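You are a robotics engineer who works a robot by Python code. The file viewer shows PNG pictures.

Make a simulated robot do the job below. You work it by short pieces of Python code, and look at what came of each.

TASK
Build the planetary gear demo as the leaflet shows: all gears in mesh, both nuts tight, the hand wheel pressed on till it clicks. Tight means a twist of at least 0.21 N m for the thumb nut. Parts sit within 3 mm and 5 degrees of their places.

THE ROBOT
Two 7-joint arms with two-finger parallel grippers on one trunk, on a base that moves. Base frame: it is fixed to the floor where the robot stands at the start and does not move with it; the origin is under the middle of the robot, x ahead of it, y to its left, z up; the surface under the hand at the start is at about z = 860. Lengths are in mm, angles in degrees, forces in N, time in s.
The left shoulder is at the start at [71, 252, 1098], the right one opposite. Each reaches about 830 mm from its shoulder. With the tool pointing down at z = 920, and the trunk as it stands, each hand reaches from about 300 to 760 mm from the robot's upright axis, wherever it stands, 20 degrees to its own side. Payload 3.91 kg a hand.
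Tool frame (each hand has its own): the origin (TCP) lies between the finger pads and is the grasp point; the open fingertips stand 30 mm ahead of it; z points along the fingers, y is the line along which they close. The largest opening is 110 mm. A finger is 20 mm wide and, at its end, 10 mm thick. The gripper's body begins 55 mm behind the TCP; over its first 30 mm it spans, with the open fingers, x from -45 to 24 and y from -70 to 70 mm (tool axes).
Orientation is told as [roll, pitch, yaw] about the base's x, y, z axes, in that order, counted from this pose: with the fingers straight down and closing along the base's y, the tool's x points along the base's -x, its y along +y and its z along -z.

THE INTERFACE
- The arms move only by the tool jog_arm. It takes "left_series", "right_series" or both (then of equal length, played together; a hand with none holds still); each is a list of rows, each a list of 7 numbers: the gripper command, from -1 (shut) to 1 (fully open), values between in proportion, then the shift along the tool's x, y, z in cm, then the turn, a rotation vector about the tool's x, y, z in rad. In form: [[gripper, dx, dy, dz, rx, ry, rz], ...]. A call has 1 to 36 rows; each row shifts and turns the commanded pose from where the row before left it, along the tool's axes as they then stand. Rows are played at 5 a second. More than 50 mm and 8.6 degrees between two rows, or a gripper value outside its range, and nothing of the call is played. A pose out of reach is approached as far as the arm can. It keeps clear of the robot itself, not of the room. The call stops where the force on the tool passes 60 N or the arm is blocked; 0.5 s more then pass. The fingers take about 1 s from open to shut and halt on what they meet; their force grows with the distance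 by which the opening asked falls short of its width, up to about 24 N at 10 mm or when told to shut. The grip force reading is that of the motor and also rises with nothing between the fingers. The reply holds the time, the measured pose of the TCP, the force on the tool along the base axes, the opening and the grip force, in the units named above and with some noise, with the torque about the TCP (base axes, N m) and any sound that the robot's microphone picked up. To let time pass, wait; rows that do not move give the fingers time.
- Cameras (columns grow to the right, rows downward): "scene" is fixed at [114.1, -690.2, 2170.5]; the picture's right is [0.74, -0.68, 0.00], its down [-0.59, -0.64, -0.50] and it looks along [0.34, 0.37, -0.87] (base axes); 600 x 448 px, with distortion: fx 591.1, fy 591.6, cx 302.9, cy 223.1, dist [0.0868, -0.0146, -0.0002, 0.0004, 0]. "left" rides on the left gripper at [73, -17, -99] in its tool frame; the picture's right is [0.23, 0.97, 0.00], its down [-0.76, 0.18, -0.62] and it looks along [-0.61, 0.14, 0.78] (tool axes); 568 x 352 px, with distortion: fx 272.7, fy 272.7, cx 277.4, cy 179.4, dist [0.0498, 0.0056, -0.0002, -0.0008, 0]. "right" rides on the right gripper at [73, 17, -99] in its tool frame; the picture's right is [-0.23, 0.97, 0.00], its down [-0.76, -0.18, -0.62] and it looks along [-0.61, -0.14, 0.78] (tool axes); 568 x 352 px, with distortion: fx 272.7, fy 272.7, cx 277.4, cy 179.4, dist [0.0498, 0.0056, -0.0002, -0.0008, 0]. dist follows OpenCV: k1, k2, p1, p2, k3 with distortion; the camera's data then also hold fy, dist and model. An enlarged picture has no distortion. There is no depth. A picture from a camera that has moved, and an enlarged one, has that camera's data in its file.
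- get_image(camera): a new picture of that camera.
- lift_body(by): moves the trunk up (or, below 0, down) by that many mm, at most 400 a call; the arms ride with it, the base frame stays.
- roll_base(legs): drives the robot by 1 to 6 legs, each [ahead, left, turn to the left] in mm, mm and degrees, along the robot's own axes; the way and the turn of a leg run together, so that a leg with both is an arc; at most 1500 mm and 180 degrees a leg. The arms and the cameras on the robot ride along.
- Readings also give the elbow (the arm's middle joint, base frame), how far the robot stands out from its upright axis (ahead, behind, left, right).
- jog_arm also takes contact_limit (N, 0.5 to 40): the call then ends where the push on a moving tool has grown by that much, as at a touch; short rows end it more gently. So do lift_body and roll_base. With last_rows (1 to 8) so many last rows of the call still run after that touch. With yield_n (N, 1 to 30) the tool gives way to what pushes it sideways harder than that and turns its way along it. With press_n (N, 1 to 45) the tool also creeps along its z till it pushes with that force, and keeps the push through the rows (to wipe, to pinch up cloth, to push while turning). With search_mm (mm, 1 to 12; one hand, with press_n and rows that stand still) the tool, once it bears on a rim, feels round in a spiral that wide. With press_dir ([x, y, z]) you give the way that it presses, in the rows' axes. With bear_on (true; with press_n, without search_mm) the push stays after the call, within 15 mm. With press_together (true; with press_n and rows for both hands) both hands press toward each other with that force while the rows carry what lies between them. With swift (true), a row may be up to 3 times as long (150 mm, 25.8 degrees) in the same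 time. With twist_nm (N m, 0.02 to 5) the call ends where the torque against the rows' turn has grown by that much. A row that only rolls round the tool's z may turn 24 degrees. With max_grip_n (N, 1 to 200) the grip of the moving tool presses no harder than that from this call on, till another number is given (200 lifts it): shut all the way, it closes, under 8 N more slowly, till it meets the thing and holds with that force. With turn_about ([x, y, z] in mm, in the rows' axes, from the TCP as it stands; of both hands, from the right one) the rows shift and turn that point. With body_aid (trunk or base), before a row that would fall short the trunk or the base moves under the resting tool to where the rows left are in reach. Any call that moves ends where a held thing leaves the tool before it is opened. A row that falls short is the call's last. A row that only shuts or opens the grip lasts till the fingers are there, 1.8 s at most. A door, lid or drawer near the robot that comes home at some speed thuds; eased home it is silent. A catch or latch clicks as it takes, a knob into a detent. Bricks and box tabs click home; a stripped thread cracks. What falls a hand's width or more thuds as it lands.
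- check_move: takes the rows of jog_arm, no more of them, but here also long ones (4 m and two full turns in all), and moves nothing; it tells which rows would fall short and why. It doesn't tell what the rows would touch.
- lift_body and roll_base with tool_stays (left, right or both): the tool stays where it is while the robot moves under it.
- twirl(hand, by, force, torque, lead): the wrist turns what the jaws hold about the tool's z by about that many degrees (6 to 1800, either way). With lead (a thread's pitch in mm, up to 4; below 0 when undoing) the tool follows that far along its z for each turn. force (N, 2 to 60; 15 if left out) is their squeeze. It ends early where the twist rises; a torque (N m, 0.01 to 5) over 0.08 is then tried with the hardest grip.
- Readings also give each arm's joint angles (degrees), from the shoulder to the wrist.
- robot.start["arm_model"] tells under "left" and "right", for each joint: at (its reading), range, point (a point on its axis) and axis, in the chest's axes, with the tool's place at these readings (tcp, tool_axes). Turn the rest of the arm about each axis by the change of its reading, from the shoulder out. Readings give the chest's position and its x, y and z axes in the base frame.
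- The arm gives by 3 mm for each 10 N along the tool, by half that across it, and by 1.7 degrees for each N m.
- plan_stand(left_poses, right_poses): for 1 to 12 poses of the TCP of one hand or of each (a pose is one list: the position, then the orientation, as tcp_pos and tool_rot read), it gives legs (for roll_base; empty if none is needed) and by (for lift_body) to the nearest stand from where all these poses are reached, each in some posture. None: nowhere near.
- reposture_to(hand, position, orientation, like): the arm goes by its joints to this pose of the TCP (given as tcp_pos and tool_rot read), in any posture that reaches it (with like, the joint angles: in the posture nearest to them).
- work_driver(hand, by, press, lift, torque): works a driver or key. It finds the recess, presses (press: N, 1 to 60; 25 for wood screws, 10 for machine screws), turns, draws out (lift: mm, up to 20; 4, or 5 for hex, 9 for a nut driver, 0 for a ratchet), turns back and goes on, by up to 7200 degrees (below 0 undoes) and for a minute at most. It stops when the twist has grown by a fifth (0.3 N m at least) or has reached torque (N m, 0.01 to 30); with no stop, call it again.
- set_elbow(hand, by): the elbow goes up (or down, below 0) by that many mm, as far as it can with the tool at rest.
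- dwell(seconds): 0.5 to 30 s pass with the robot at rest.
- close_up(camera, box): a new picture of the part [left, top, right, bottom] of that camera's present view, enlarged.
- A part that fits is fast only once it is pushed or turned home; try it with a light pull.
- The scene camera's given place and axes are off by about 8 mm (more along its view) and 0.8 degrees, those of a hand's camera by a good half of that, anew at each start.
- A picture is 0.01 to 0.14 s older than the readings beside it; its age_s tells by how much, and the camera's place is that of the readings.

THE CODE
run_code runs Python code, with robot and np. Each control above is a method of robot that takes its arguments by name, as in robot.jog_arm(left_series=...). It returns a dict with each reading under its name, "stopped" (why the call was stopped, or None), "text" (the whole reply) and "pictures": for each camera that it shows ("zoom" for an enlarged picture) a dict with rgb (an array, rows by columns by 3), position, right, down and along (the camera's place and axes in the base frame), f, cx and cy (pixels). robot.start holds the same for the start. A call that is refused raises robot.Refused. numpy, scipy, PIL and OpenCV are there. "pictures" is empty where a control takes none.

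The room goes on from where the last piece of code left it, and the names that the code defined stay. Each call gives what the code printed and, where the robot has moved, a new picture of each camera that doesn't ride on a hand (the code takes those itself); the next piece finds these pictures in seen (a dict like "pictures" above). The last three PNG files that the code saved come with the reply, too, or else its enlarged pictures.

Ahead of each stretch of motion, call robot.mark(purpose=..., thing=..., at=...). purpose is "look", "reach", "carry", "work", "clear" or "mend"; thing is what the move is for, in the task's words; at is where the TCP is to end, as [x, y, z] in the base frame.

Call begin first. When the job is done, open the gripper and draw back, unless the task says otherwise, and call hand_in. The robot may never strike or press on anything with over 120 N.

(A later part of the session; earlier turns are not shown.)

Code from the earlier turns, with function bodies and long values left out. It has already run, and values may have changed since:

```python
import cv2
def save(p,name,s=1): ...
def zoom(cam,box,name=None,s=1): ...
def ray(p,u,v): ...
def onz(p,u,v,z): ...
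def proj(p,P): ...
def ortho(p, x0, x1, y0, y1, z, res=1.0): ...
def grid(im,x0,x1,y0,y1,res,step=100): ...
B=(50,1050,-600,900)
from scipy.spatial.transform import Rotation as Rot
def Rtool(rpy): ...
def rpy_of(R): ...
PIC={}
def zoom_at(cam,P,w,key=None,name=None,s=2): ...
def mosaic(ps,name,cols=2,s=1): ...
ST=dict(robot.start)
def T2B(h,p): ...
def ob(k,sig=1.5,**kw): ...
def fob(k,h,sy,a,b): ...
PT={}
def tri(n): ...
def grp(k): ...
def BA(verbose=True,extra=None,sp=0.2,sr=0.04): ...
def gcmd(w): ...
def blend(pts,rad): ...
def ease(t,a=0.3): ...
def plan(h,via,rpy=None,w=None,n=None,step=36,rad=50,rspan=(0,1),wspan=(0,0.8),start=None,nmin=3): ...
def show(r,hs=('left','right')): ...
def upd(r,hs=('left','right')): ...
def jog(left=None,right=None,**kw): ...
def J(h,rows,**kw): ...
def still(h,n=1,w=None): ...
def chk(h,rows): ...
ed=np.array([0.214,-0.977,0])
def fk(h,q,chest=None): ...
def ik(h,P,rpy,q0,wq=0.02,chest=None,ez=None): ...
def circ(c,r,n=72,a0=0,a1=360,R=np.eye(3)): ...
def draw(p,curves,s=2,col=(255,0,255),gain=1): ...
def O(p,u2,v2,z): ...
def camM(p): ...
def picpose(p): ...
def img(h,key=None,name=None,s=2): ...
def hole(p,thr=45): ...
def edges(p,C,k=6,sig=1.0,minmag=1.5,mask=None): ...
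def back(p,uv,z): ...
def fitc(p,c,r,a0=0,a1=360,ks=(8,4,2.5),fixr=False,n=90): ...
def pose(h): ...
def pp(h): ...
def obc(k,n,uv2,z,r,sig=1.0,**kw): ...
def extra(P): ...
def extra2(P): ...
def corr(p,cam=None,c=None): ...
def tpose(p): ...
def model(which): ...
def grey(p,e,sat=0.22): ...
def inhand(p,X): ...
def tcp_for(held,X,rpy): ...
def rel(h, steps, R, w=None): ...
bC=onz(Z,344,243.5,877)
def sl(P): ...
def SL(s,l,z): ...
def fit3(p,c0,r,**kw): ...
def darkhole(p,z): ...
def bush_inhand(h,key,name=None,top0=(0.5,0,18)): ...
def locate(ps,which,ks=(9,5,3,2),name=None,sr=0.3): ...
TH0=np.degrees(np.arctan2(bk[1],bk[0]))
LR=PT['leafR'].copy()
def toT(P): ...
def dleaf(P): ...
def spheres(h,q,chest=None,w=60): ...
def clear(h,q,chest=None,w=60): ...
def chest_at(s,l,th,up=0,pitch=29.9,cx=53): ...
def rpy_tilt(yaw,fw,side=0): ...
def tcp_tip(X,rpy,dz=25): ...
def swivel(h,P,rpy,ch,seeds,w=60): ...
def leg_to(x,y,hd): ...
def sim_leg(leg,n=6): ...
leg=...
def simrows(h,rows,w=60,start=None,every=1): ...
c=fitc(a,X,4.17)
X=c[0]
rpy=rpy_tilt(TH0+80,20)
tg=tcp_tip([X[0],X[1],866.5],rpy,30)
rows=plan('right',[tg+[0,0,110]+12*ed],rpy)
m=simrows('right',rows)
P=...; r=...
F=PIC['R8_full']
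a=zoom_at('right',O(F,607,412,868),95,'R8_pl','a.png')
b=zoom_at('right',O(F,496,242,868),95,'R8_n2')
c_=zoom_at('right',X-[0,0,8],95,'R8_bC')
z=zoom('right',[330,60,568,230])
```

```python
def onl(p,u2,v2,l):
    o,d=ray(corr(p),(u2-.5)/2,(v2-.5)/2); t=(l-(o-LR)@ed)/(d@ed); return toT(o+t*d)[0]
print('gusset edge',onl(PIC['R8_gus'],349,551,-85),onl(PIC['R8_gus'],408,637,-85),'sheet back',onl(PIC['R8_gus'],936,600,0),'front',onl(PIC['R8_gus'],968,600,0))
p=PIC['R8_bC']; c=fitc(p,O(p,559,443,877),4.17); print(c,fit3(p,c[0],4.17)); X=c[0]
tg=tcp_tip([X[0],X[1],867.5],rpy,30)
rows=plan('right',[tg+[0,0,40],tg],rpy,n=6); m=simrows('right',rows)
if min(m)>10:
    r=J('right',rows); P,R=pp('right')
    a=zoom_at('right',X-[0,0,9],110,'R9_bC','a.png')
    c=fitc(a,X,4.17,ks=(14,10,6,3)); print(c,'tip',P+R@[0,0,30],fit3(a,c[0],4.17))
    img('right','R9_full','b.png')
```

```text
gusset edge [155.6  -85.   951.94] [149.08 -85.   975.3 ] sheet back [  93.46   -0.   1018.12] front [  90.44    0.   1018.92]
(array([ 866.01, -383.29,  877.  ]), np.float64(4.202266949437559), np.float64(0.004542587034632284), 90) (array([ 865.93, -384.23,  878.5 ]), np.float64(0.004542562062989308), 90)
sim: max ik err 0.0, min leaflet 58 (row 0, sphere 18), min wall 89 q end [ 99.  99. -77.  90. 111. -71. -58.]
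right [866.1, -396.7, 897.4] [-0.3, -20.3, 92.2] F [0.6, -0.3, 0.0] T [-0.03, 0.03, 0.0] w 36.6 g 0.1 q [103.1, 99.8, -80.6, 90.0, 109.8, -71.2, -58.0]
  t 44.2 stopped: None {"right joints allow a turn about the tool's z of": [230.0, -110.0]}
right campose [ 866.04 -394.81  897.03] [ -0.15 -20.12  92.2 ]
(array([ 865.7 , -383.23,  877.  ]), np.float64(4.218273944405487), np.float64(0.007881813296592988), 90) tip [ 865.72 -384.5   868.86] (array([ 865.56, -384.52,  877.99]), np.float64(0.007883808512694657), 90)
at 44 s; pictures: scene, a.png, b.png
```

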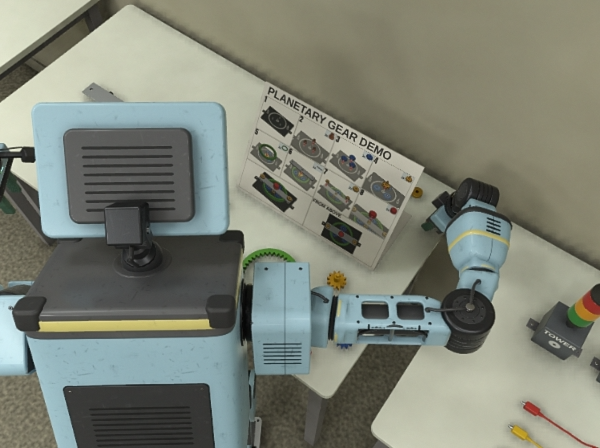

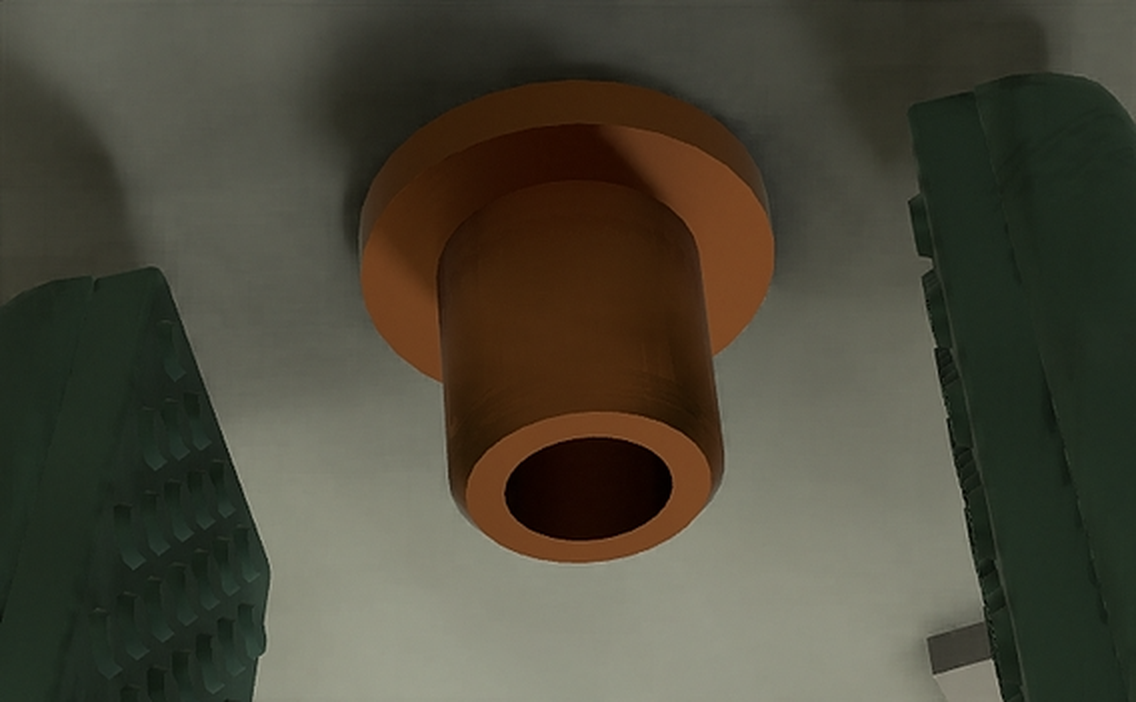

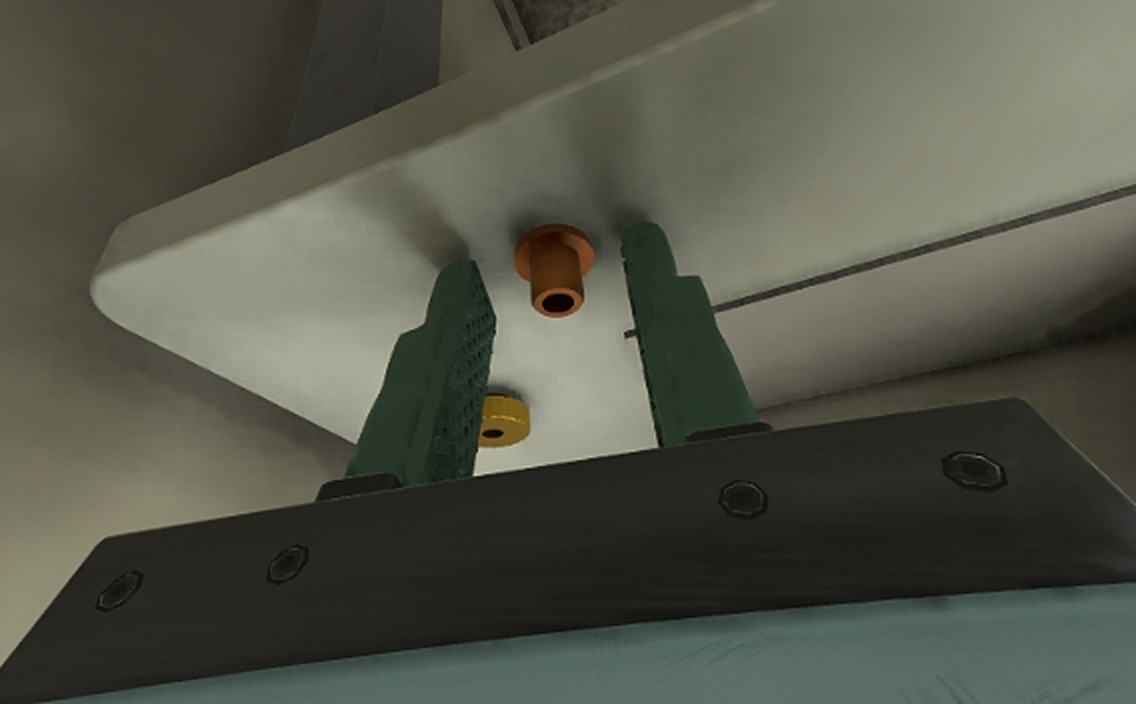

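```python
zoom_at('right',[905.5,-305,866],95,'R9_n2','b.png')
r=J('right',still('right',1,0))
def bush_inhand(h,key,name=None,top0=(0.5,0,18)):
    P,R=pose(h); p=zoom_at(h,P+R@[0,0,26],110,key,name); best=None
    for dx in (0,-1,1,-2,2):
        try: o=fit3(p,P+R@(np.array(top0)+[dx,0,0]),4.18,ks=(10,6,4,3))
        except Exception: continue
        if o[2]>70 and (best is None or o[1]<best[1]): best=o
        if best and best[1]<0.012: break
    c,e,m=best
    f=fitc(p,c-[0,0,14.5],10.9,rpy_of(R)[2]+150,rpy_of(R)[2]+210,fixr=True,ks=(5,3,2))
    top=inhand(p,c); fl=inhand(p,f[0]); print('top',top,e,'flange',fl,f[2],'lean',f[0]-c)
    return top+(fl-top)*17.5/14.5,top
HB,top0=bush_inhand('right','R10_b','a.png',inhand(a,[865.6,-384.3,877.8]))
rpy3=[0,-20,TH0+80]; tg=tcp_for(HB,PT['p3']+[0,0,7],rpy3); P,R=pose('right')
rows=plan('right',[P+[0,0,70],SL(110,120,1010),SL(0,60,1030),SL(-25,-220,1030),tg+[0,0,65],tg],rpy3,rad=60,step=40)
simrows('right',rows,14); chk('right',rows)
```

```text
right [867.8, -396.4, 898.5] [-0.3, -20.3, 92.1] F [-0.5, 0.1, 0.0] T [-0.01, -0.06, -0.04] w 12.9 g 23.6 q [103.1, 99.8, -80.4, 90.0, 109.8, -71.4, -57.9]
  t 45.2 stopped: None {'left_mean force': [-0.16, -0.26, -0.09], 'right_mean force': [-0.05, -0.12, -0.16], "right joints allow a turn about the tool's z of": [230.0, -110.0]}
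top [-2.95 -0.09 22.52] 0.005926607661736583 flange [ 1.81 -0.06 36.22] 0.009687204061110677 lean [ -0.     0.25 -14.5 ]
sim: max ik err 0.0, min leaflet 11 (row 22, sphere 3), min wall 89 q end [111.  20. -79. 122.  70. -89.  55.]
right 32 every row is in reach
at 45 s; pictures: scene, b.png, a.png
```

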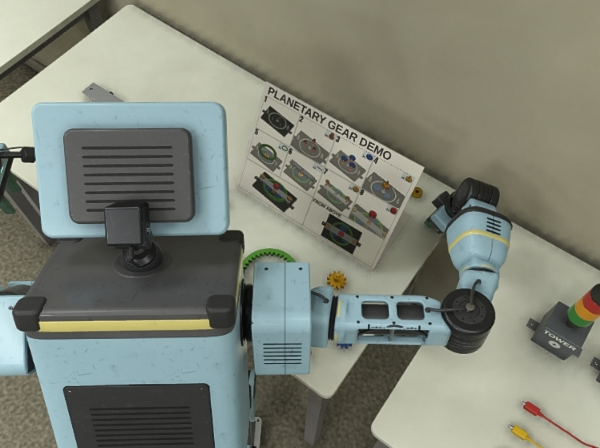

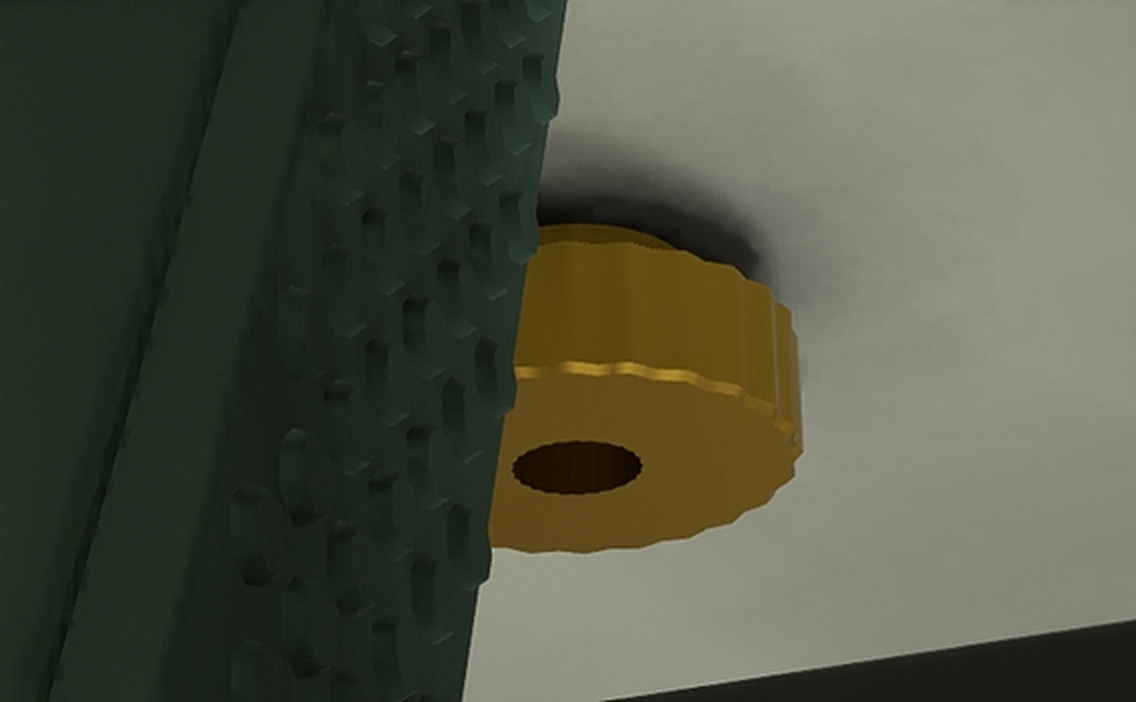

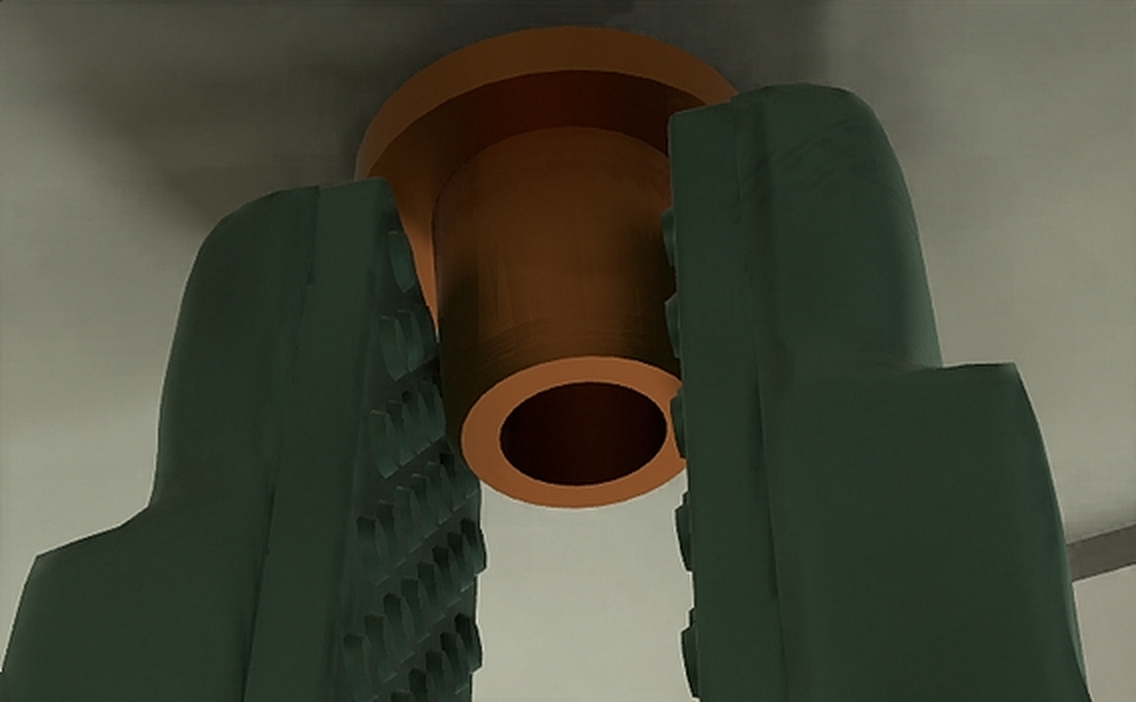

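```python
F=PIC['R7_full']
print('baseboard foot',toT(O(F,434,81,0)),toT(O(F,603,202,0)),'leg foot',toT(O(F,531,104,0)))
print('next table back',toT(O(F,0,317,859.5)),toT(O(F,225,402,859.5)),'side',toT(O(F,275,385,859.5)),toT(O(F,462,0,859.5)))
z=zoom('scene',[395,280,455,340],'b.png',1); z['cam']='scene'; PIC['S11_wall']=z
z=zoom('scene',[300,150,560,370]); z['cam']='scene'; PIC['S11_arm']=z
o=spheres('right',ST['right_joint angles'],w=14); q=corr(z); im=cv2.resize(z['rgb'],None,fx=2,fy=2,interpolation=cv2.INTER_CUBIC)
for x in o:
    u,v=proj(q,x[:3])[0]*2; cv2.circle(im,(int(u),int(v)),int(2*x[3]*q['f']/((x[:3]-q['position'])@q['along'])),(255,0,255),1,cv2.LINE_AA)
save(im,'a.png'); print(ST['right_elbow'],toT(ST['right_elbow']))
```

```text
baseboard foot [[325.72 218.67   0.  ]] [[ 332.62 -176.45    0.  ]] leg foot [[257.72  51.98   0.  ]]
next table back [[318.25 319.44 859.5 ]] [[320.11 211.11 859.5 ]] side [[290.02 190.75 859.5 ]] [[ 54.84 190.08 859.5 ]]
[606.9, -626.2, 1111.9] [[-106.06  229.56 1111.9 ]]
at 45 s; pictures: b.png, a.png
```

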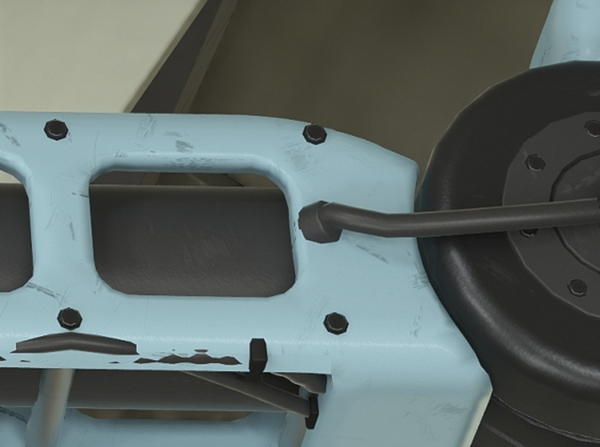

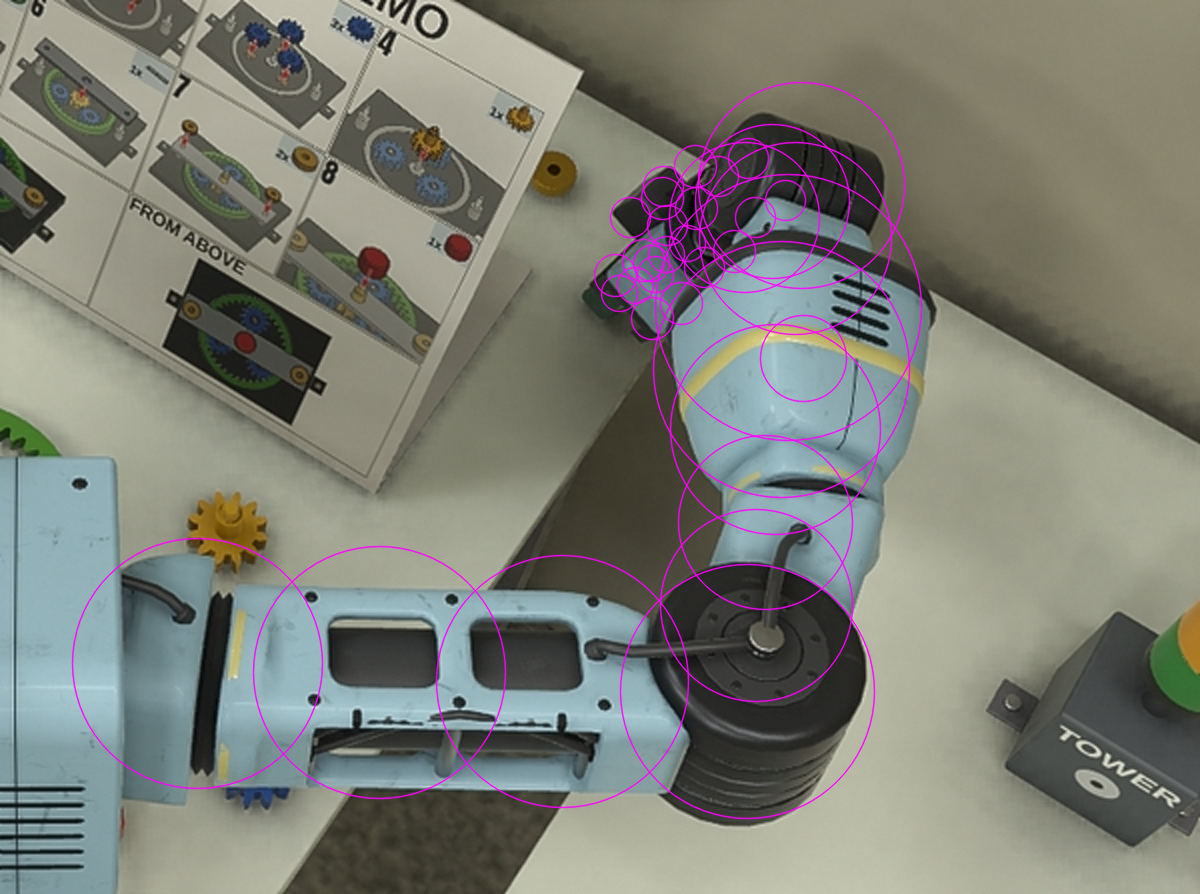

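```python
def spheres(h,q,chest=None,w=60):
    P,R,pts=fk(h,q,chest); sh,el,wr=pts[1],pts[3],pts[5]; o=[]
    u=(pts[2]-sh)/np.linalg.norm(pts[2]-sh); f=(pts[4]-wr)/np.linalg.norm(pts[4]-wr); ax=np.cross(u,f); ax/=np.linalg.norm(ax)+1e-9
    for t in (90,170,250): o.append((*(sh+u*t),52))
    o.append((*el,60))
    for t,r_ in ((0,52),(37,50),(83,68),(120,64),(155,52),(200,42),(250,44)): o.append((*(wr+f*t),r_))
    sy=1 if h=='right' else -1
    tl=[(82,19*sy,-110,24),(0,0,-130,42),(0,0,-160,42)]+[(x,y,z,8) for x in (-17,17) for y in (-52,0,52) for z in (-61,-105)]+[(-39,y,z,8) for y in (-18,18) for z in (-61,-110)]+[(0,s_*(w/2+7),z,10) for s_ in (-1,1) for z in (-45,-20,0)]
    for x,y,z,r_ in tl: o.append((*(P+R@[x,y,z]),r_))
    return np.array(o)
def dgus(P):
    T_=toT(P); s,l,z=T_.T
    d2=np.maximum((s-181)*0.963+(z-861)*0.268,0); d2=np.hypot(d2,np.maximum(z-1070,0)); d2=np.maximum(d2,-(s*.864-(z-862)*.503))
    return np.hypot(d2,np.minimum(abs(l+85),abs(l+333)))
def clear4(h,q,chest=None,w=60):
    o=spheres(h,q,chest,w); a=np.minimum(dleaf(o[:,:3])-3,dgus(o[:,:3]))-o[:,3]; b=342-toT(o[:,:3])[:,0]-o[:,3]; c=o[:,2]-o[:,3]-860
    return a,b,c
def clear(h,q,chest=None,w=60):
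    a,b,c=clear4(h,q,chest,w); return a.min(),int(a.argmin()),b.min(),c.min()
PL2=np.array([879.9,-115.6,867]); PL3=np.array([852.9,-40.9,867])
def scan(h,X,ch,flip,tilts,yaws,seed):
    out=[]
    for fw in tilts:
        for yw in yaws:
            rp=[0,-fw,TH0+yw] if not flip else [0,fw,TH0+yw-180]
            for ez in (1000,1060,1120):
                q,e,el=ik(h,tcp_tip(X+[0,0,4],rp,22),rp,seed,chest=ch,ez=ez); c=clear(h,q,ch)
                if e<1: out.append((min(c[0],c[2]),fw,yw,np.round(c),q.round(),toT(el)[0].round()))
    out.sort(key=lambda o:-o[0])
    for o in out[:2]: print('     ',o[1:])
print('right, here, pl2'); scan('right',PL2,None,True,(60,),(84,90),[110,80,-100,85,150,-35,100]); scan('right',PL2,None,False,(45,),(84,90),[110,80,-100,85,150,-35,-80])
for st in ((-480,-100,35),(-440,-30,15)):
    for nm,X_ in (('pl2',PL2),('pl3',PL3)):
        print('right',st,nm); scan('right',X_,chest_at(*st),True,(60,),(84,90),[110,80,-100,85,150,-35,100])
for st in ((-480,-330,-35),(-440,-330,-15),(-400,-330,0),(-400,-420,0)):
    for nm,X_ in (('pl2',PL2),('pl3',PL3)):
        print('left',st,nm); scan('left',X_,chest_at(*st),True,(60,),(-84,-90),[110,80,-100,85,150,-35,100]); scan('left',X_,chest_at(*st),False,(45,),(-84,-90),[110,80,-100,85,150,-35,-80])
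```

```text
right, here, pl2
      (60, 84, array([16.,  7., 19., 11.]), array([ 69.,  68., -40.,  76., 127., -53., 111.]), array([ -15.,  127., 1003.]))
      (60, 90, array([14.,  8., 12., 11.]), array([ 117.,   70., -108.,   69.,  164.,  -51.,   87.]), array([  13.,  109., 1082.]))
      (45, 90, array([ 5.,  8., 12., 17.]), array([ 78.,  63., -39.,  72., 107., -70., -59.]), array([   4.,   95., 1003.]))
      (45, 84, array([-1.,  7., 17., 17.]), array([ 74.,  65., -38.,  77., 104., -64., -52.]), array([  -3.,  108., 1003.]))
right (-480, -100, 35) pl2
      (60, 84, array([25.,  7., 19., 11.]), array([ 120.,   58., -112.,   73.,  164.,  -32.,   97.]), array([  40.,  169., 1086.]))
      (60, 84, array([31.,  7., 19., 11.]), array([110.,  59., -96.,  73., 149., -35., 107.]), array([  35.,  177., 1060.]))
right (-480, -100, 35) pl3
      (60, 90, array([ 9.,  6., 22., 11.]), array([ 112.,   47., -100.,   63.,  154.,  -38.,  103.]), array([  52.,  107., 1060.]))
      (60, 90, array([ 5.,  9., 23., 11.]), array([ 118.,   46., -110.,   63.,  164.,  -36.,   97.]), array([  54.,  102., 1077.]))
right (-440, -30, 15) pl2
      (60, 84, array([22.,  7., 19., 11.]), array([ 116.,   14., -109.,   46.,  164.,  -37.,  102.]), array([  24.,  163., 1064.]))
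      (60, 84, array([32.,  7., 19., 11.]), array([101.,  14., -71.,  46., 117., -47., 118.]), array([  12.,  166., 1002.]))
right (-440, -30, 15) pl3
      (60, 84, array([-20.,   9.,  30.,  11.]), array([ 113.,   -1., -109.,   27.,  164.,  -41.,  103.]), array([   1.,   75., 1047.]))
      (60, 84, array([-26.,   6.,  30.,  11.]), array([101.,  -3., -55.,  27., 102., -50., 115.]), array([ -10.,   72., 1007.]))
left (-480, -330, -35) pl2
      (60, -84, array([27.,  7., 19., 11.]), array([ 120.,   57., -112.,   73.,  164.,  -32.,   98.]), array([  42., -593., 1086.]))
      (60, -84, array([33., 19., 19., 11.]), array([110.,  58., -97.,  73., 149., -34., 107.]), array([  37., -601., 1060.]))
      (45, -84, array([17.,  7., 17., 17.]), array([ 91.,  51., -55.,  72.,  97., -59., -41.]), array([  33., -574., 1002.]))
      (45, -90, array([24.,  7., 12., 17.]), array([ 92.,  48., -54.,  66., 101., -64., -50.]), array([  36., -561., 1002.]))
left (-480, -330, -35) pl3
      (60, -84, array([32., 24., 29., 11.]), array([ 122.,   68., -114.,   79.,  164.,  -36.,   94.]), array([  17., -653., 1090.]))
      (60, -84, array([32., 24., 29., 11.]), array([106.,  69., -91.,  79., 149., -38., 103.]), array([  11., -661., 1060.]))
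      (45, -84, array([32., 20., 28., 17.]), array([ 133.,   64., -123.,   80.,  141.,  -39.,  -62.]), array([  26., -634., 1119.]))
      (45, -84, array([32., 20., 28., 17.]), array([106.,  66., -83.,  80., 119., -49., -50.]), array([  19., -646., 1061.]))
left (-440, -330, -15) pl2
      (60, -84, array([22.,  7., 19., 11.]), array([ 117.,   24., -110.,   56.,  164.,  -36.,   99.]), array([  25., -582., 1072.]))
      (60, -84, array([25.,  7., 19., 11.]), array([ 114.,   25., -104.,   56.,  156.,  -37.,  103.]), array([  24., -586., 1060.]))
      (45, -90, array([13.,  8., 12., 17.]), array([100.,  15., -55.,  46.,  92., -69., -57.]), array([  13., -531., 1004.]))
      (45, -84, array([ 8.,  7., 17., 17.]), array([100.,  18., -61.,  53.,  93., -63., -47.]), array([  14., -553., 1003.]))
left (-440, -330, -15) pl3
      (60, -84, array([32., 24., 30., 11.]), array([ 119.,   37., -111.,   67.,  164.,  -37.,   96.]), array([  12., -653., 1080.]))
      (60, -84, array([32., 24., 29., 11.]), array([ 113.,   38., -101.,   67.,  152.,  -39.,  103.]), array([   9., -659., 1060.]))
      (45, -84, array([32., 20., 28., 17.]), array([ 99.,  32., -64.,  67.,  99., -62., -46.]), array([   4., -632., 1002.]))
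      (45, -84, array([30.,  6., 28., 17.]), array([ 127.,   32., -119.,   67.,  149.,  -40.,  -65.]), array([  19., -626., 1120.]))
left (-400, -330, 0) pl2
      (60, -84, array([20.,  7., 19., 11.]), array([102.,   0., -71.,  40., 117., -52., 113.]), array([ -10., -556., 1003.]))
      (60, -84, array([12.,  7., 19., 11.]), array([ 114.,    1., -109.,   40.,  164.,  -44.,   98.]), array([   1., -557., 1057.]))
      (45, -84, array([-12.,   8.,  17.,  17.]), array([100.,  -9., -46.,  35.,  77., -69., -56.]), array([ -16., -509., 1008.]))
      (45, -84, array([-13.,   7.,  17.,  17.]), array([114.,  -4., -95.,  34., 129., -54., -60.]), array([  -2., -528., 1061.]))
left (-400, -330, 0) pl3
      (60, -84, array([32., 24., 30., 11.]), array([ 117.,   15., -110.,   56.,  164.,  -41.,   96.]), array([  -2., -640., 1071.]))
      (60, -84, array([32., 24., 29., 11.]), array([102.,  16., -76.,  56., 123., -51., 114.]), array([ -16., -643., 1001.]))
      (45, -84, array([32., 20., 28., 17.]), array([101.,  10., -65.,  55.,  96., -65., -51.]), array([ -11., -613., 1002.]))
      (45, -84, array([32., 20., 28., 17.]), array([114.,  12., -93.,  55., 124., -52., -56.]), array([  -0., -624., 1061.]))
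left (-400, -420, 0) pl2
left (-400, -420, 0) pl3
      (60, -84, array([32., 24., 30., 11.]), array([ 115.,    1., -110.,   44.,  164.,  -40.,  100.]), array([   2., -650., 1061.]))
      (60, -84, array([32., 24., 29., 11.]), array([102.,   1., -74.,  44., 118., -49., 115.]), array([ -10., -651., 1002.]))
      (45, -84, array([32., 20., 28., 17.]), array([100.,  -7., -53.,  39.,  82., -67., -52.]), array([ -15., -606., 1005.]))
      (45, -84, array([32., 20., 28., 17.]), array([114.,  -3., -95.,  39., 127., -52., -57.]), array([  -1., -622., 1061.]))
at 45 s; pictures: none, as the robot has not moved
```

```python
def simrows(h,rows,w=60,start=None,q0=None,chest=None,verbose=False,quiet=False):
    q=np.array(ST[h+'_joint angles'] if q0 is None else q0,float); P,R=start or fk(h,q,chest)[:2]; out=[]
    for i,rw in enumerate(rows):
        P=P+R@np.array(rw[1:4])*10; R=R@Rot.from_rotvec(rw[4:7]).as_matrix()
        q,e,el=ik(h,P,rpy_of(R),q,wq=0.02,chest=chest); c=clear(h,q,chest,w=w); out.append((i,e,*c))
        if verbose: print(i,toT(P)[0].round(),q.round(),'el',toT(el)[0].round(),np.round(c),round(e,1))
    o=np.array(out); i=o[:,2].argmin()
    if not quiet: print('sim: max ik err %.1f, min leaflet %.0f (row %d, sphere %d), wall %.0f, table %.0f'%(o[:,1].max(),o[i,2],o[i,0],o[i,3],o[:,4].min(),o[:,5].min()),'q end',q.round(),'el',toT(el)[0].round())
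    simrows.q=q; simrows.err=o[:,1].max()
    return o[i,2],o[:,4].min()
ch0=(np.array(robot.start['chest position']),np.array(robot.start['chest axes']).T)
qa=[118.0,56.8,-89.1,77.5,89.0,-89.1,8.3]; st=fk('right',qa,ch0)[:2]
simrows('right',plan('right',[[577,-432,980],[397,127,985],[397,127,931]],55,start=st),q0=qa,chest=ch0); print('real [123.3, -7.3, -89.9, 88.0, 93.6, -90.0, 40.7]',fk('right',[123.3, -7.3, -89.9, 88.0, 93.6, -90.0, 40.7],ch0)[2][3])
qa=[122.3,-7.1,-92.5,88.9,92.5,-87.6,40.7]; st=fk('right',qa,ch0)[:2]
simrows('right',plan('right',[st[0]+[0,0,90],[440,-330,1020],[245,-610,1020]],12,start=st,rad=90),q0=qa,chest=ch0); print('real [105.4, 117.5, -63.3, 110.1, 101.6, -100.5, -16.8]',fk('right',[105.4, 117.5, -63.3, 110.1, 101.6, -100.5, -16.8],ch0)[2][3])
P,R=pose('right')
for zz,s1,s2 in ((1030,0,-25),(1070,0,-40),(1100,-10,-60)):
    rows=plan('right',[P+[0,0,70],SL(110,130,zz-30),SL(s1,70,zz),SL(s2,-230,zz),tg+[0,0,zz-950],tg],rpy3,rad=70,step=40)
    simrows('right',rows,14,verbose=zz==1070); chk('right',rows)
```

```text
sim: max ik err 0.0, min leaflet 88 (row 0, sphere 28), wall 385, table 29 q end [120.  -7. -87.  89.  90. -93.  41.] el [-216. -250. 1103.]
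real [123.3, -7.3, -89.9, 88.0, 93.6, -90.0, 40.7] [ 396.24 -179.12 1117.54]
sim: max ik err 0.0, min leaflet 158 (row 0, sphere 32), wall 435, table 39 q end [ 126.  114.  -73.  111.   96. -111.  -15.] el [-724.   34. 1096.]
real [105.4, 117.5, -63.3, 110.1, 101.6, -100.5, -16.8] [ -51.82 -558.8  1143.57]
sim: max ik err 0.0, min leaflet 5 (row 32, sphere 3), wall 88, table 30 q end [110.  19. -78. 122.  70. -91.  55.] el [  31. -175. 1050.]
right 33 every row is in reach
0 [196.  59. 900.] [103. 100. -80.  90. 110. -72. -58.] el [-104.  229. 1112.] [75. 19. 88. 30.] 0.0
1 [196.  59. 906.] [103. 100. -79.  90. 110. -73. -57.] el [-105.  230. 1113.] [74. 19. 88. 36.] 0.0
2 [196.  59. 915.] [104. 100. -78.  90. 109. -74. -57.] el [-106.  230. 1113.] [71. 19. 88. 45.] 0.0
3 [196.  59. 928.] [104. 100. -76.  90. 109. -76. -56.] el [-106.  230. 1114.] [68. 19. 88. 58.] 0.0
4 [194.  61. 945.] [105. 101. -74.  90. 109. -79. -56.] el [-108.  232. 1116.] [64. 18. 90. 75.] 0.0
5 [187.  67. 963.] [105. 102. -72.  91. 109. -82. -55.] el [-115.  235. 1119.] [60. 18. 97. 93.] 0.0
6 [175.  76. 982.] [106. 104. -70.  93. 110. -85. -55.] el [-127.  241. 1123.] [ 61.  28. 109. 112.] 0.0
7 [ 158.   90. 1000.] [107. 107. -68.  95. 111. -87. -55.] el [-144.  249. 1127.] [ 63.  28. 126. 130.] 0.0
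8 [ 136.  105. 1017.] [108. 111. -66.  97. 113. -90. -56.] el [-165.  257. 1131.] [ 76.  28. 148. 147.] 0.0
9 [ 107.  114. 1035.] [109. 116. -65. 101. 115. -92. -55.] el [-191.  265. 1135.] [ 91.  26. 177. 165.] 0.0
10 [  72.  109. 1050.] [110. 121. -63. 107. 117. -94. -52.] el [-219.  270. 1137.] [ 98.  26. 212. 180.] 0.0
11 [  39.   91. 1060.] [112. 124. -61. 115. 119. -94. -47.] el [-241.  274. 1138.] [ 95.  32. 245. 190.] 0.0
12 [  12.   63. 1067.] [112. 126. -58. 122. 122. -93. -41.] el [-251.  274. 1138.] [ 92.  32. 272. 194.] 0.0
13 [  -5.   28. 1070.] [112. 124. -55. 128. 123. -92. -34.] el [-243.  274. 1140.] [ 89.  32. 289. 194.] 0.0
14 [ -13.  -10. 1071.] [110. 120. -52. 133. 123. -90. -25.] el [-218.  270. 1143.] [ 91.  32. 297. 195.] 0.0
15 [ -18.  -49. 1071.] [108. 114. -47. 136. 122. -88. -16.] el [-183.  261. 1143.] [ 96.  32. 302. 195.] 0.0
16 [ -23.  -88. 1071.] [106. 105. -43. 138. 120. -89.  -5.] el [-137.  245. 1137.] [100.  32. 307. 193.] 0.0
17 [ -28. -127. 1071.] [106.  94. -41. 139. 117. -92.   6.] el [ -84.  215. 1123.] [105.  32. 312. 189.] 0.0
18 [ -33. -166. 1071.] [109.  83. -42. 139. 113. -95.  16.] el [ -34.  173. 1109.] [109.  32. 309. 181.] 0.0
19 [ -41. -205. 1070.] [111.  72. -44. 139. 109. -98.  25.] el [   3.  126. 1103.] [101.  10. 279. 176.] 0.0
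20 [ -52. -242. 1069.] [114.  63. -48. 138. 105. -99.  32.] el [  29.   77. 1101.] [ 60.   3. 253. 175.] 0.0
21 [ -66. -279. 1067.] [ 116.   55.  -52.  137.  102. -100.   38.] el [  46.   29. 1103.] [ 24.   3. 236. 177.] 0.0
22 [ -83. -315. 1065.] [ 118.   47.  -55.  135.   98. -100.   44.] el [  55.  -17. 1107.] [ 13.   3. 227. 180.] 0.0
23 [-100. -350. 1062.] [ 119.   39.  -59.  132.   95. -100.   48.] el [  57.  -62. 1111.] [ 13.   3. 225. 185.] 0.0
24 [-116. -385. 1060.] [ 120.   32.  -62.  128.   92. -100.   51.] el [  53. -103. 1116.] [ 19.   3. 229. 188.] 0.0
25 [-132. -417. 1056.] [121.  26. -64. 124.  89. -99.  53.] el [  46. -139. 1119.] [ 26.   3. 236. 186.] 0.0
26 [-144. -443. 1045.] [121.  21. -67. 121.  86. -98.  54.] el [  38. -165. 1116.] [ 32.   3. 244. 175.] 0.0
27 [-152. -460. 1024.] [119.  19. -70. 120.  83. -96.  55.] el [  34. -179. 1106.] [ 31.   3. 248. 154.] 0.0
28 [-155. -466. 1001.] [116.  18. -72. 120.  79. -96.  55.] el [  31. -184. 1088.] [ 24.   3. 251. 131.] 0.0
29 [-156. -467.  980.] [113.  18. -73. 121.  76. -95.  55.] el [  31. -183. 1072.] [ 16.   3. 251. 110.] 0.0
30 [-156. -467.  964.] [111.  18. -74. 121.  73. -95.  54.] el [  30. -181. 1059.] [ 10.   3. 252.  94.] 0.0
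31 [-155. -467.  950.] [109.  18. -75. 122.  71. -94.  54.] el [  29. -180. 1048.] [  5.   3. 253.  80.] 0.0
32 [-155. -467.  941.] [108.  19. -75. 122.  69. -94.  54.] el [  29. -178. 1042.] [  3.   3. 253.  71.] 0.0
33 [-155. -467.  936.] [108.  19. -76. 122.  69. -93.  54.] el [  28. -177. 1038.] [  1.   3. 254.  65.] 0.0
34 [-155. -467.  934.] [107.  19. -76. 122.  68. -93.  54.] el [  28. -177. 1037.] [  0.   3. 254.  64.] 0.0
sim: max ik err 0.0, min leaflet 0 (row 34, sphere 3), wall 88, table 30 q end [107.  19. -76. 122.  68. -93.  54.] el [  28. -177. 1037.]
right 35 every row is in reach
sim: max ik err 0.0, min leaflet 1 (row 36, sphere 3), wall 88, table 30 q end [108.  19. -76. 122.  68. -93.  54.] el [  28. -177. 1037.]
Traceback (most recent call last):
  File "code46", line 19, in <module>
    simrows('right',rows,14,verbose=zz==1070); chk('right',rows)
                                               ~~~^^^^^^^^^^^^^^
  File "code10", line 58, in chk
    r=robot.check_move(**{h+'_series':rows}); print(h,len(rows),r['text'])
Refused: the rows must be a list of 1 to 36 entries
at 45 s; pictures: scene
```

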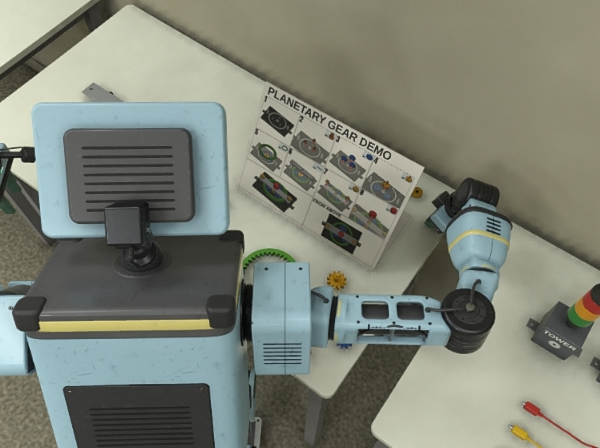

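```python
robot.mark(purpose="carry",thing="third bush",at=[404,46,909])
P,R=pose('right')
r=J('right',plan('right',[P+[0,0,60],SL(175,85,990)],[0,-20,92]))
leg=leg_to(0,10,0); print(leg); sim_leg(leg,10)
```

```text
right [850.7, -427.1, 990.7] [-0.1, -19.8, 92.1] F [0.0, 0.7, -0.3] T [-0.01, 0.01, 0.02] w 12.9 g 23.7 q [106.3, 104.5, -68.3, 91.3, 110.0, -87.2, -55.7]
  t 46.6 stopped: None {"right joints allow a turn about the tool's z of": [230.0, -110.0]}
[-17.55632768090768, 322.5893548292225, -47.7]
0.00 axis [[-484. -218.    0.]] (array([[-393., -686., 1091.]]), array([474.,  11., 648., 201.])) (array([[174.,  87., 992.]]), array([ 66.,  28., 110., 122.]))
0.10 axis [[-503. -244.    0.]] (array([[-374., -703., 1091.]]), array([468.,  11., 634., 201.])) (array([[128., 114., 992.]]), array([ 83.,  28., 157., 122.]))
0.20 axis [[-519. -272.    0.]] (array([[-353., -718., 1091.]]), array([461.,  11., 618., 201.])) (array([[ 79., 138., 992.]]), array([113.,  28., 208., 122.]))
0.30 axis [[-534. -301.    0.]] (array([[-331., -731., 1091.]]), array([453.,  11., 602., 201.])) (array([[ 28., 157., 992.]]), array([145.,  35., 260., 122.]))
0.40 axis [[-546. -331.    0.]] (array([[-308., -743., 1091.]]), array([445.,  11., 585., 201.])) (array([[-24., 172., 992.]]), array([178.,  35., 315., 122.]))
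0.50 axis [[-555. -362.    0.]] (array([[-284., -753., 1091.]]), array([435.,  11., 563., 201.])) (array([[-77., 183., 992.]]), array([213.,  35., 370., 122.]))
0.60 axis [[-562. -393.    0.]] (array([[-259., -760., 1091.]]), array([425.,  11., 539., 201.])) (array([[-131.,  189.,  992.]]), array([249.,  32., 427., 122.]))
0.70 axis [[-566. -425.    0.]] (array([[-234., -766., 1091.]]), array([414.,  11., 515., 201.])) (array([[-185.,  191.,  992.]]), array([283.,  32., 484., 122.]))
0.80 axis [[-568. -458.    0.]] (array([[-208., -769., 1091.]]), array([402.,  11., 489., 201.])) (array([[-239.,  189.,  992.]]), array([318.,  32., 542., 122.]))
0.90 axis [[-567. -490.    0.]] (array([[-182., -770., 1091.]]), array([390.,  11., 462., 201.])) (array([[-292.,  181.,  992.]]), array([354.,  32., 599., 122.]))
1.00 axis [[-563. -522.    0.]] (array([[-156., -770., 1091.]]), array([377.,  11., 436., 201.])) (array([[-345.,  170.,  992.]]), array([391.,  32., 656., 122.]))
at 47 s; pictures: scene
```

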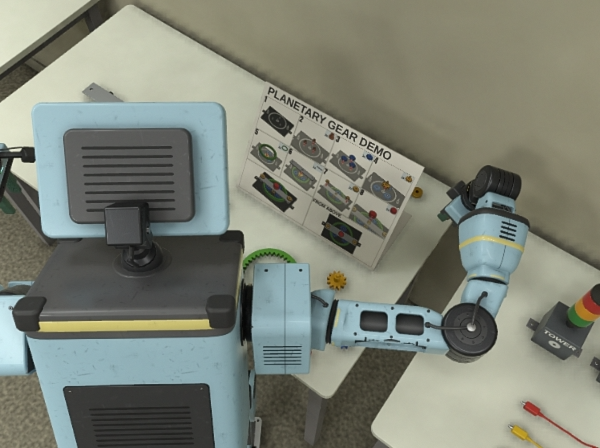

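```python
r=upd(robot.roll_base(legs=[leg])); print(r['robot x, y, heading'])
P,R=pp('right')
rpy3=[0,-20.1,60]; tg=tcp_for(HB,PT['p3']+[0,0,8],rpy3); print(tg)
rows=plan('right',[[tg[0],tg[1],990],tg],rpy3,rad=45,step=42)
simrows('right',rows,14); ok=robot.check_move(right_series=rows)['text']; print(len(rows),ok)
if 'every row' in ok and r['stopped'] is None:
    r=J('right',rows); pp('right')
    a=zoom_at('right',PT['p3'],480,'R11_ring')
    T=locate(a,['ri','ro','wash','pc'],name='a.png')
    HB,top0=bush_inhand('right','R11_b','b.png',top0)
    print('offset',T[0]+T[1]@HB-PT['p3'])
```

```text
left [344.8, 338.9, 1089.4] [0.0, -0.2, 89.3] F [0.3, 0.1, -0.7] T [0.01, 0.0, 0.01] w 42.9 g 0.0 q [152.6, 73.1, -88.8, 128.2, 118.6, -109.1, 149.6]
right [355.7, -620.0, 990.7] [-0.1, -19.7, 44.2] F [0.1, 0.2, 0.8] T [0.0, 0.0, 0.0] w 12.9 g 23.6 q [106.3, 104.5, -68.4, 91.3, 110.0, -87.2, -55.7]
  t 50.3 stopped: None 
[3.8, 12.8, -0.2]
right campose [ 356.32 -618.86  991.14] [  0.16 -19.84  44.  ]
[405.1   46.13 934.03]
sim: max ik err 0.0, min leaflet 156 (row 24, sphere 32), wall 458, table 62 q end [112.  18. -80. 119.  74. -85.  40.] el [-245. -120. 1059.]
25 every row is in reach
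right [405.8, 44.4, 932.9] [-0.4, -19.8, 59.9] F [0.5, 0.0, 0.0] T [-0.02, -0.01, 0.01] w 12.9 g 24.3 q [111.7, 17.6, -80.3, 118.9, 73.7, -85.1, 39.8]
  t 55.6 stopped: None {"right joints allow a turn about the tool's z of": [140.0, -210.0]}
right campose [405.94  46.03 930.91] [ -0.17 -19.77  59.68]
ri:183/0.09 ro:198/0.07 wash:12/0.15 
 d [-0.47 -0.33 -1.95 -0.03 -0.17 -0.26] true pose [405.38  44.1  931.66] [ -0.5  -19.73  59.77]
top [-3.38 -0.18 23.2 ] 0.011941888446419302 flange [ 1.46 -0.15 36.86] 0.008836358079745033 lean [  0.04   0.05 -14.5 ]
offset [ 0.84 -2.02  5.07]
at 56 s; pictures: scene, a.png, b.png
```

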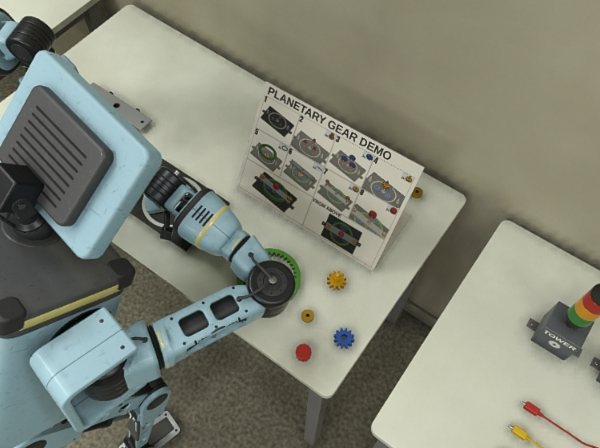

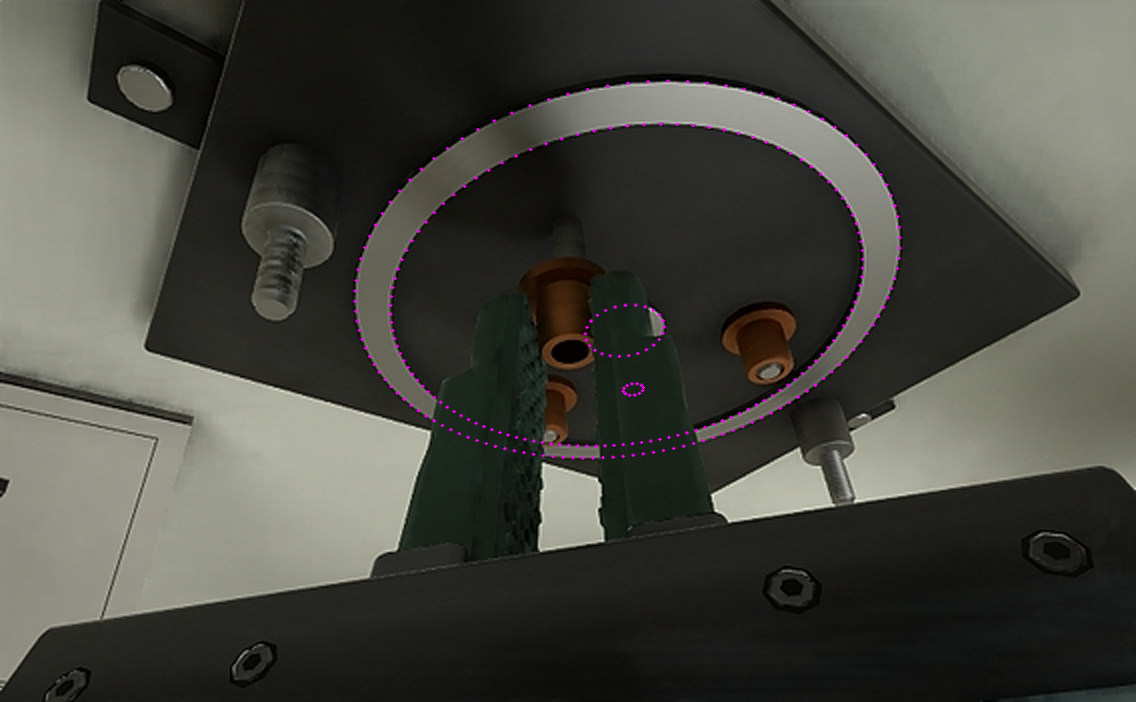

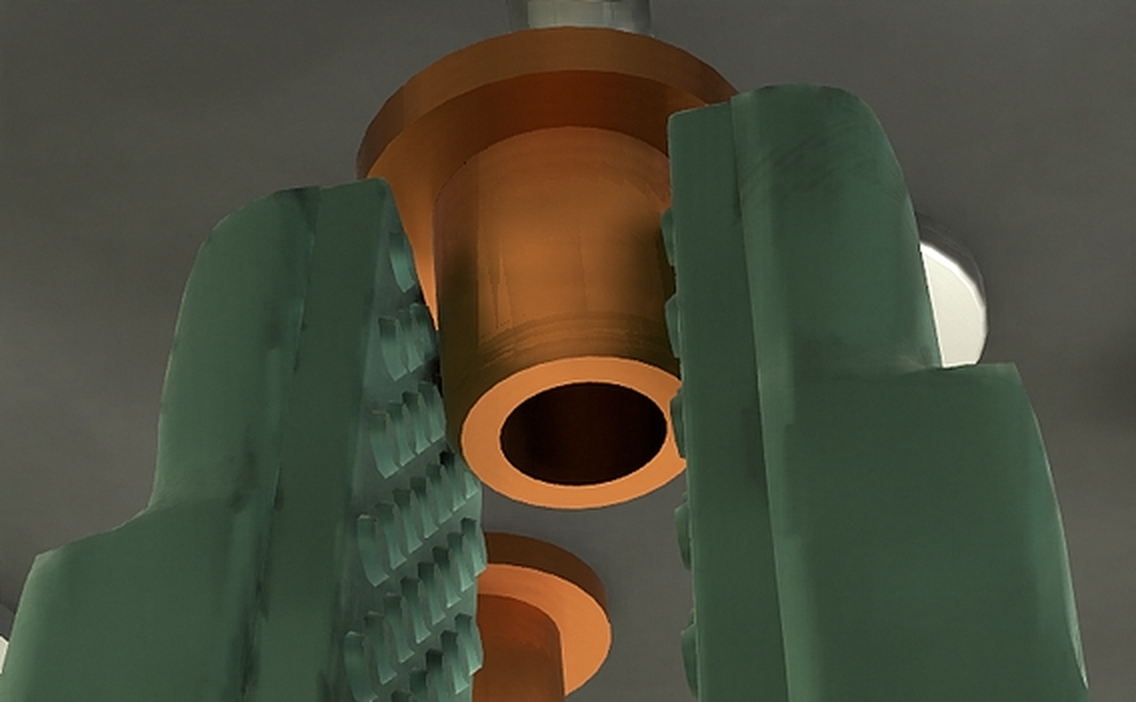

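```python
r=J('right',rel('right',[(-.94,1.85,-1.5),(0,0,-3),(0,0,-4),(0,0,-5),(0,0,-5),(0,0,-3.5),(0,0,-1.5)],T[1]),contact_limit=8)
a=zoom_at('right',PT['p3'],480,'R12_ring')
T=locate(a,['ri','ro','sR','shR','p2'])
print('offset',T[0]+T[1]@HB-PT['p3'])
b=zoom_at('right',PT['p3']-[0,0,8],110,'R12_b','b.png')
c=zoom_at('right',PT['sR']-[0,0,12],110,'R12_sR','c.png')
z=zoom('scene',[285,260,385,370],'a.png',2); z['cam']='scene'; PIC['S12_parts']=z
```

```text
right [403.8, 45.4, 909.1] [-0.5, -19.9, 59.9] F [2.3, -2.3, 4.5] T [0.03, -0.06, -0.02] w 12.9 g 23.7 q [109.5, 17.4, -82.3, 118.9, 70.3, -83.8, 40.0]
  t 57.2 stopped: None {"right joints allow a turn about the tool's z of": [150.0, -220.0]}
ri:176/0.12 ro:194/0.06 sR:21/0.07 shR:15/0.27 
 d [ 0.65  0.26 -0.33  0.08 -0.38 -0.07] true pose [403.81  46.13 909.45] [ -0.62 -19.75  59.53]
offset [ -0.62  -0.05 -17.14]
at 57 s; pictures: scene, b.png, c.png, a.png
```

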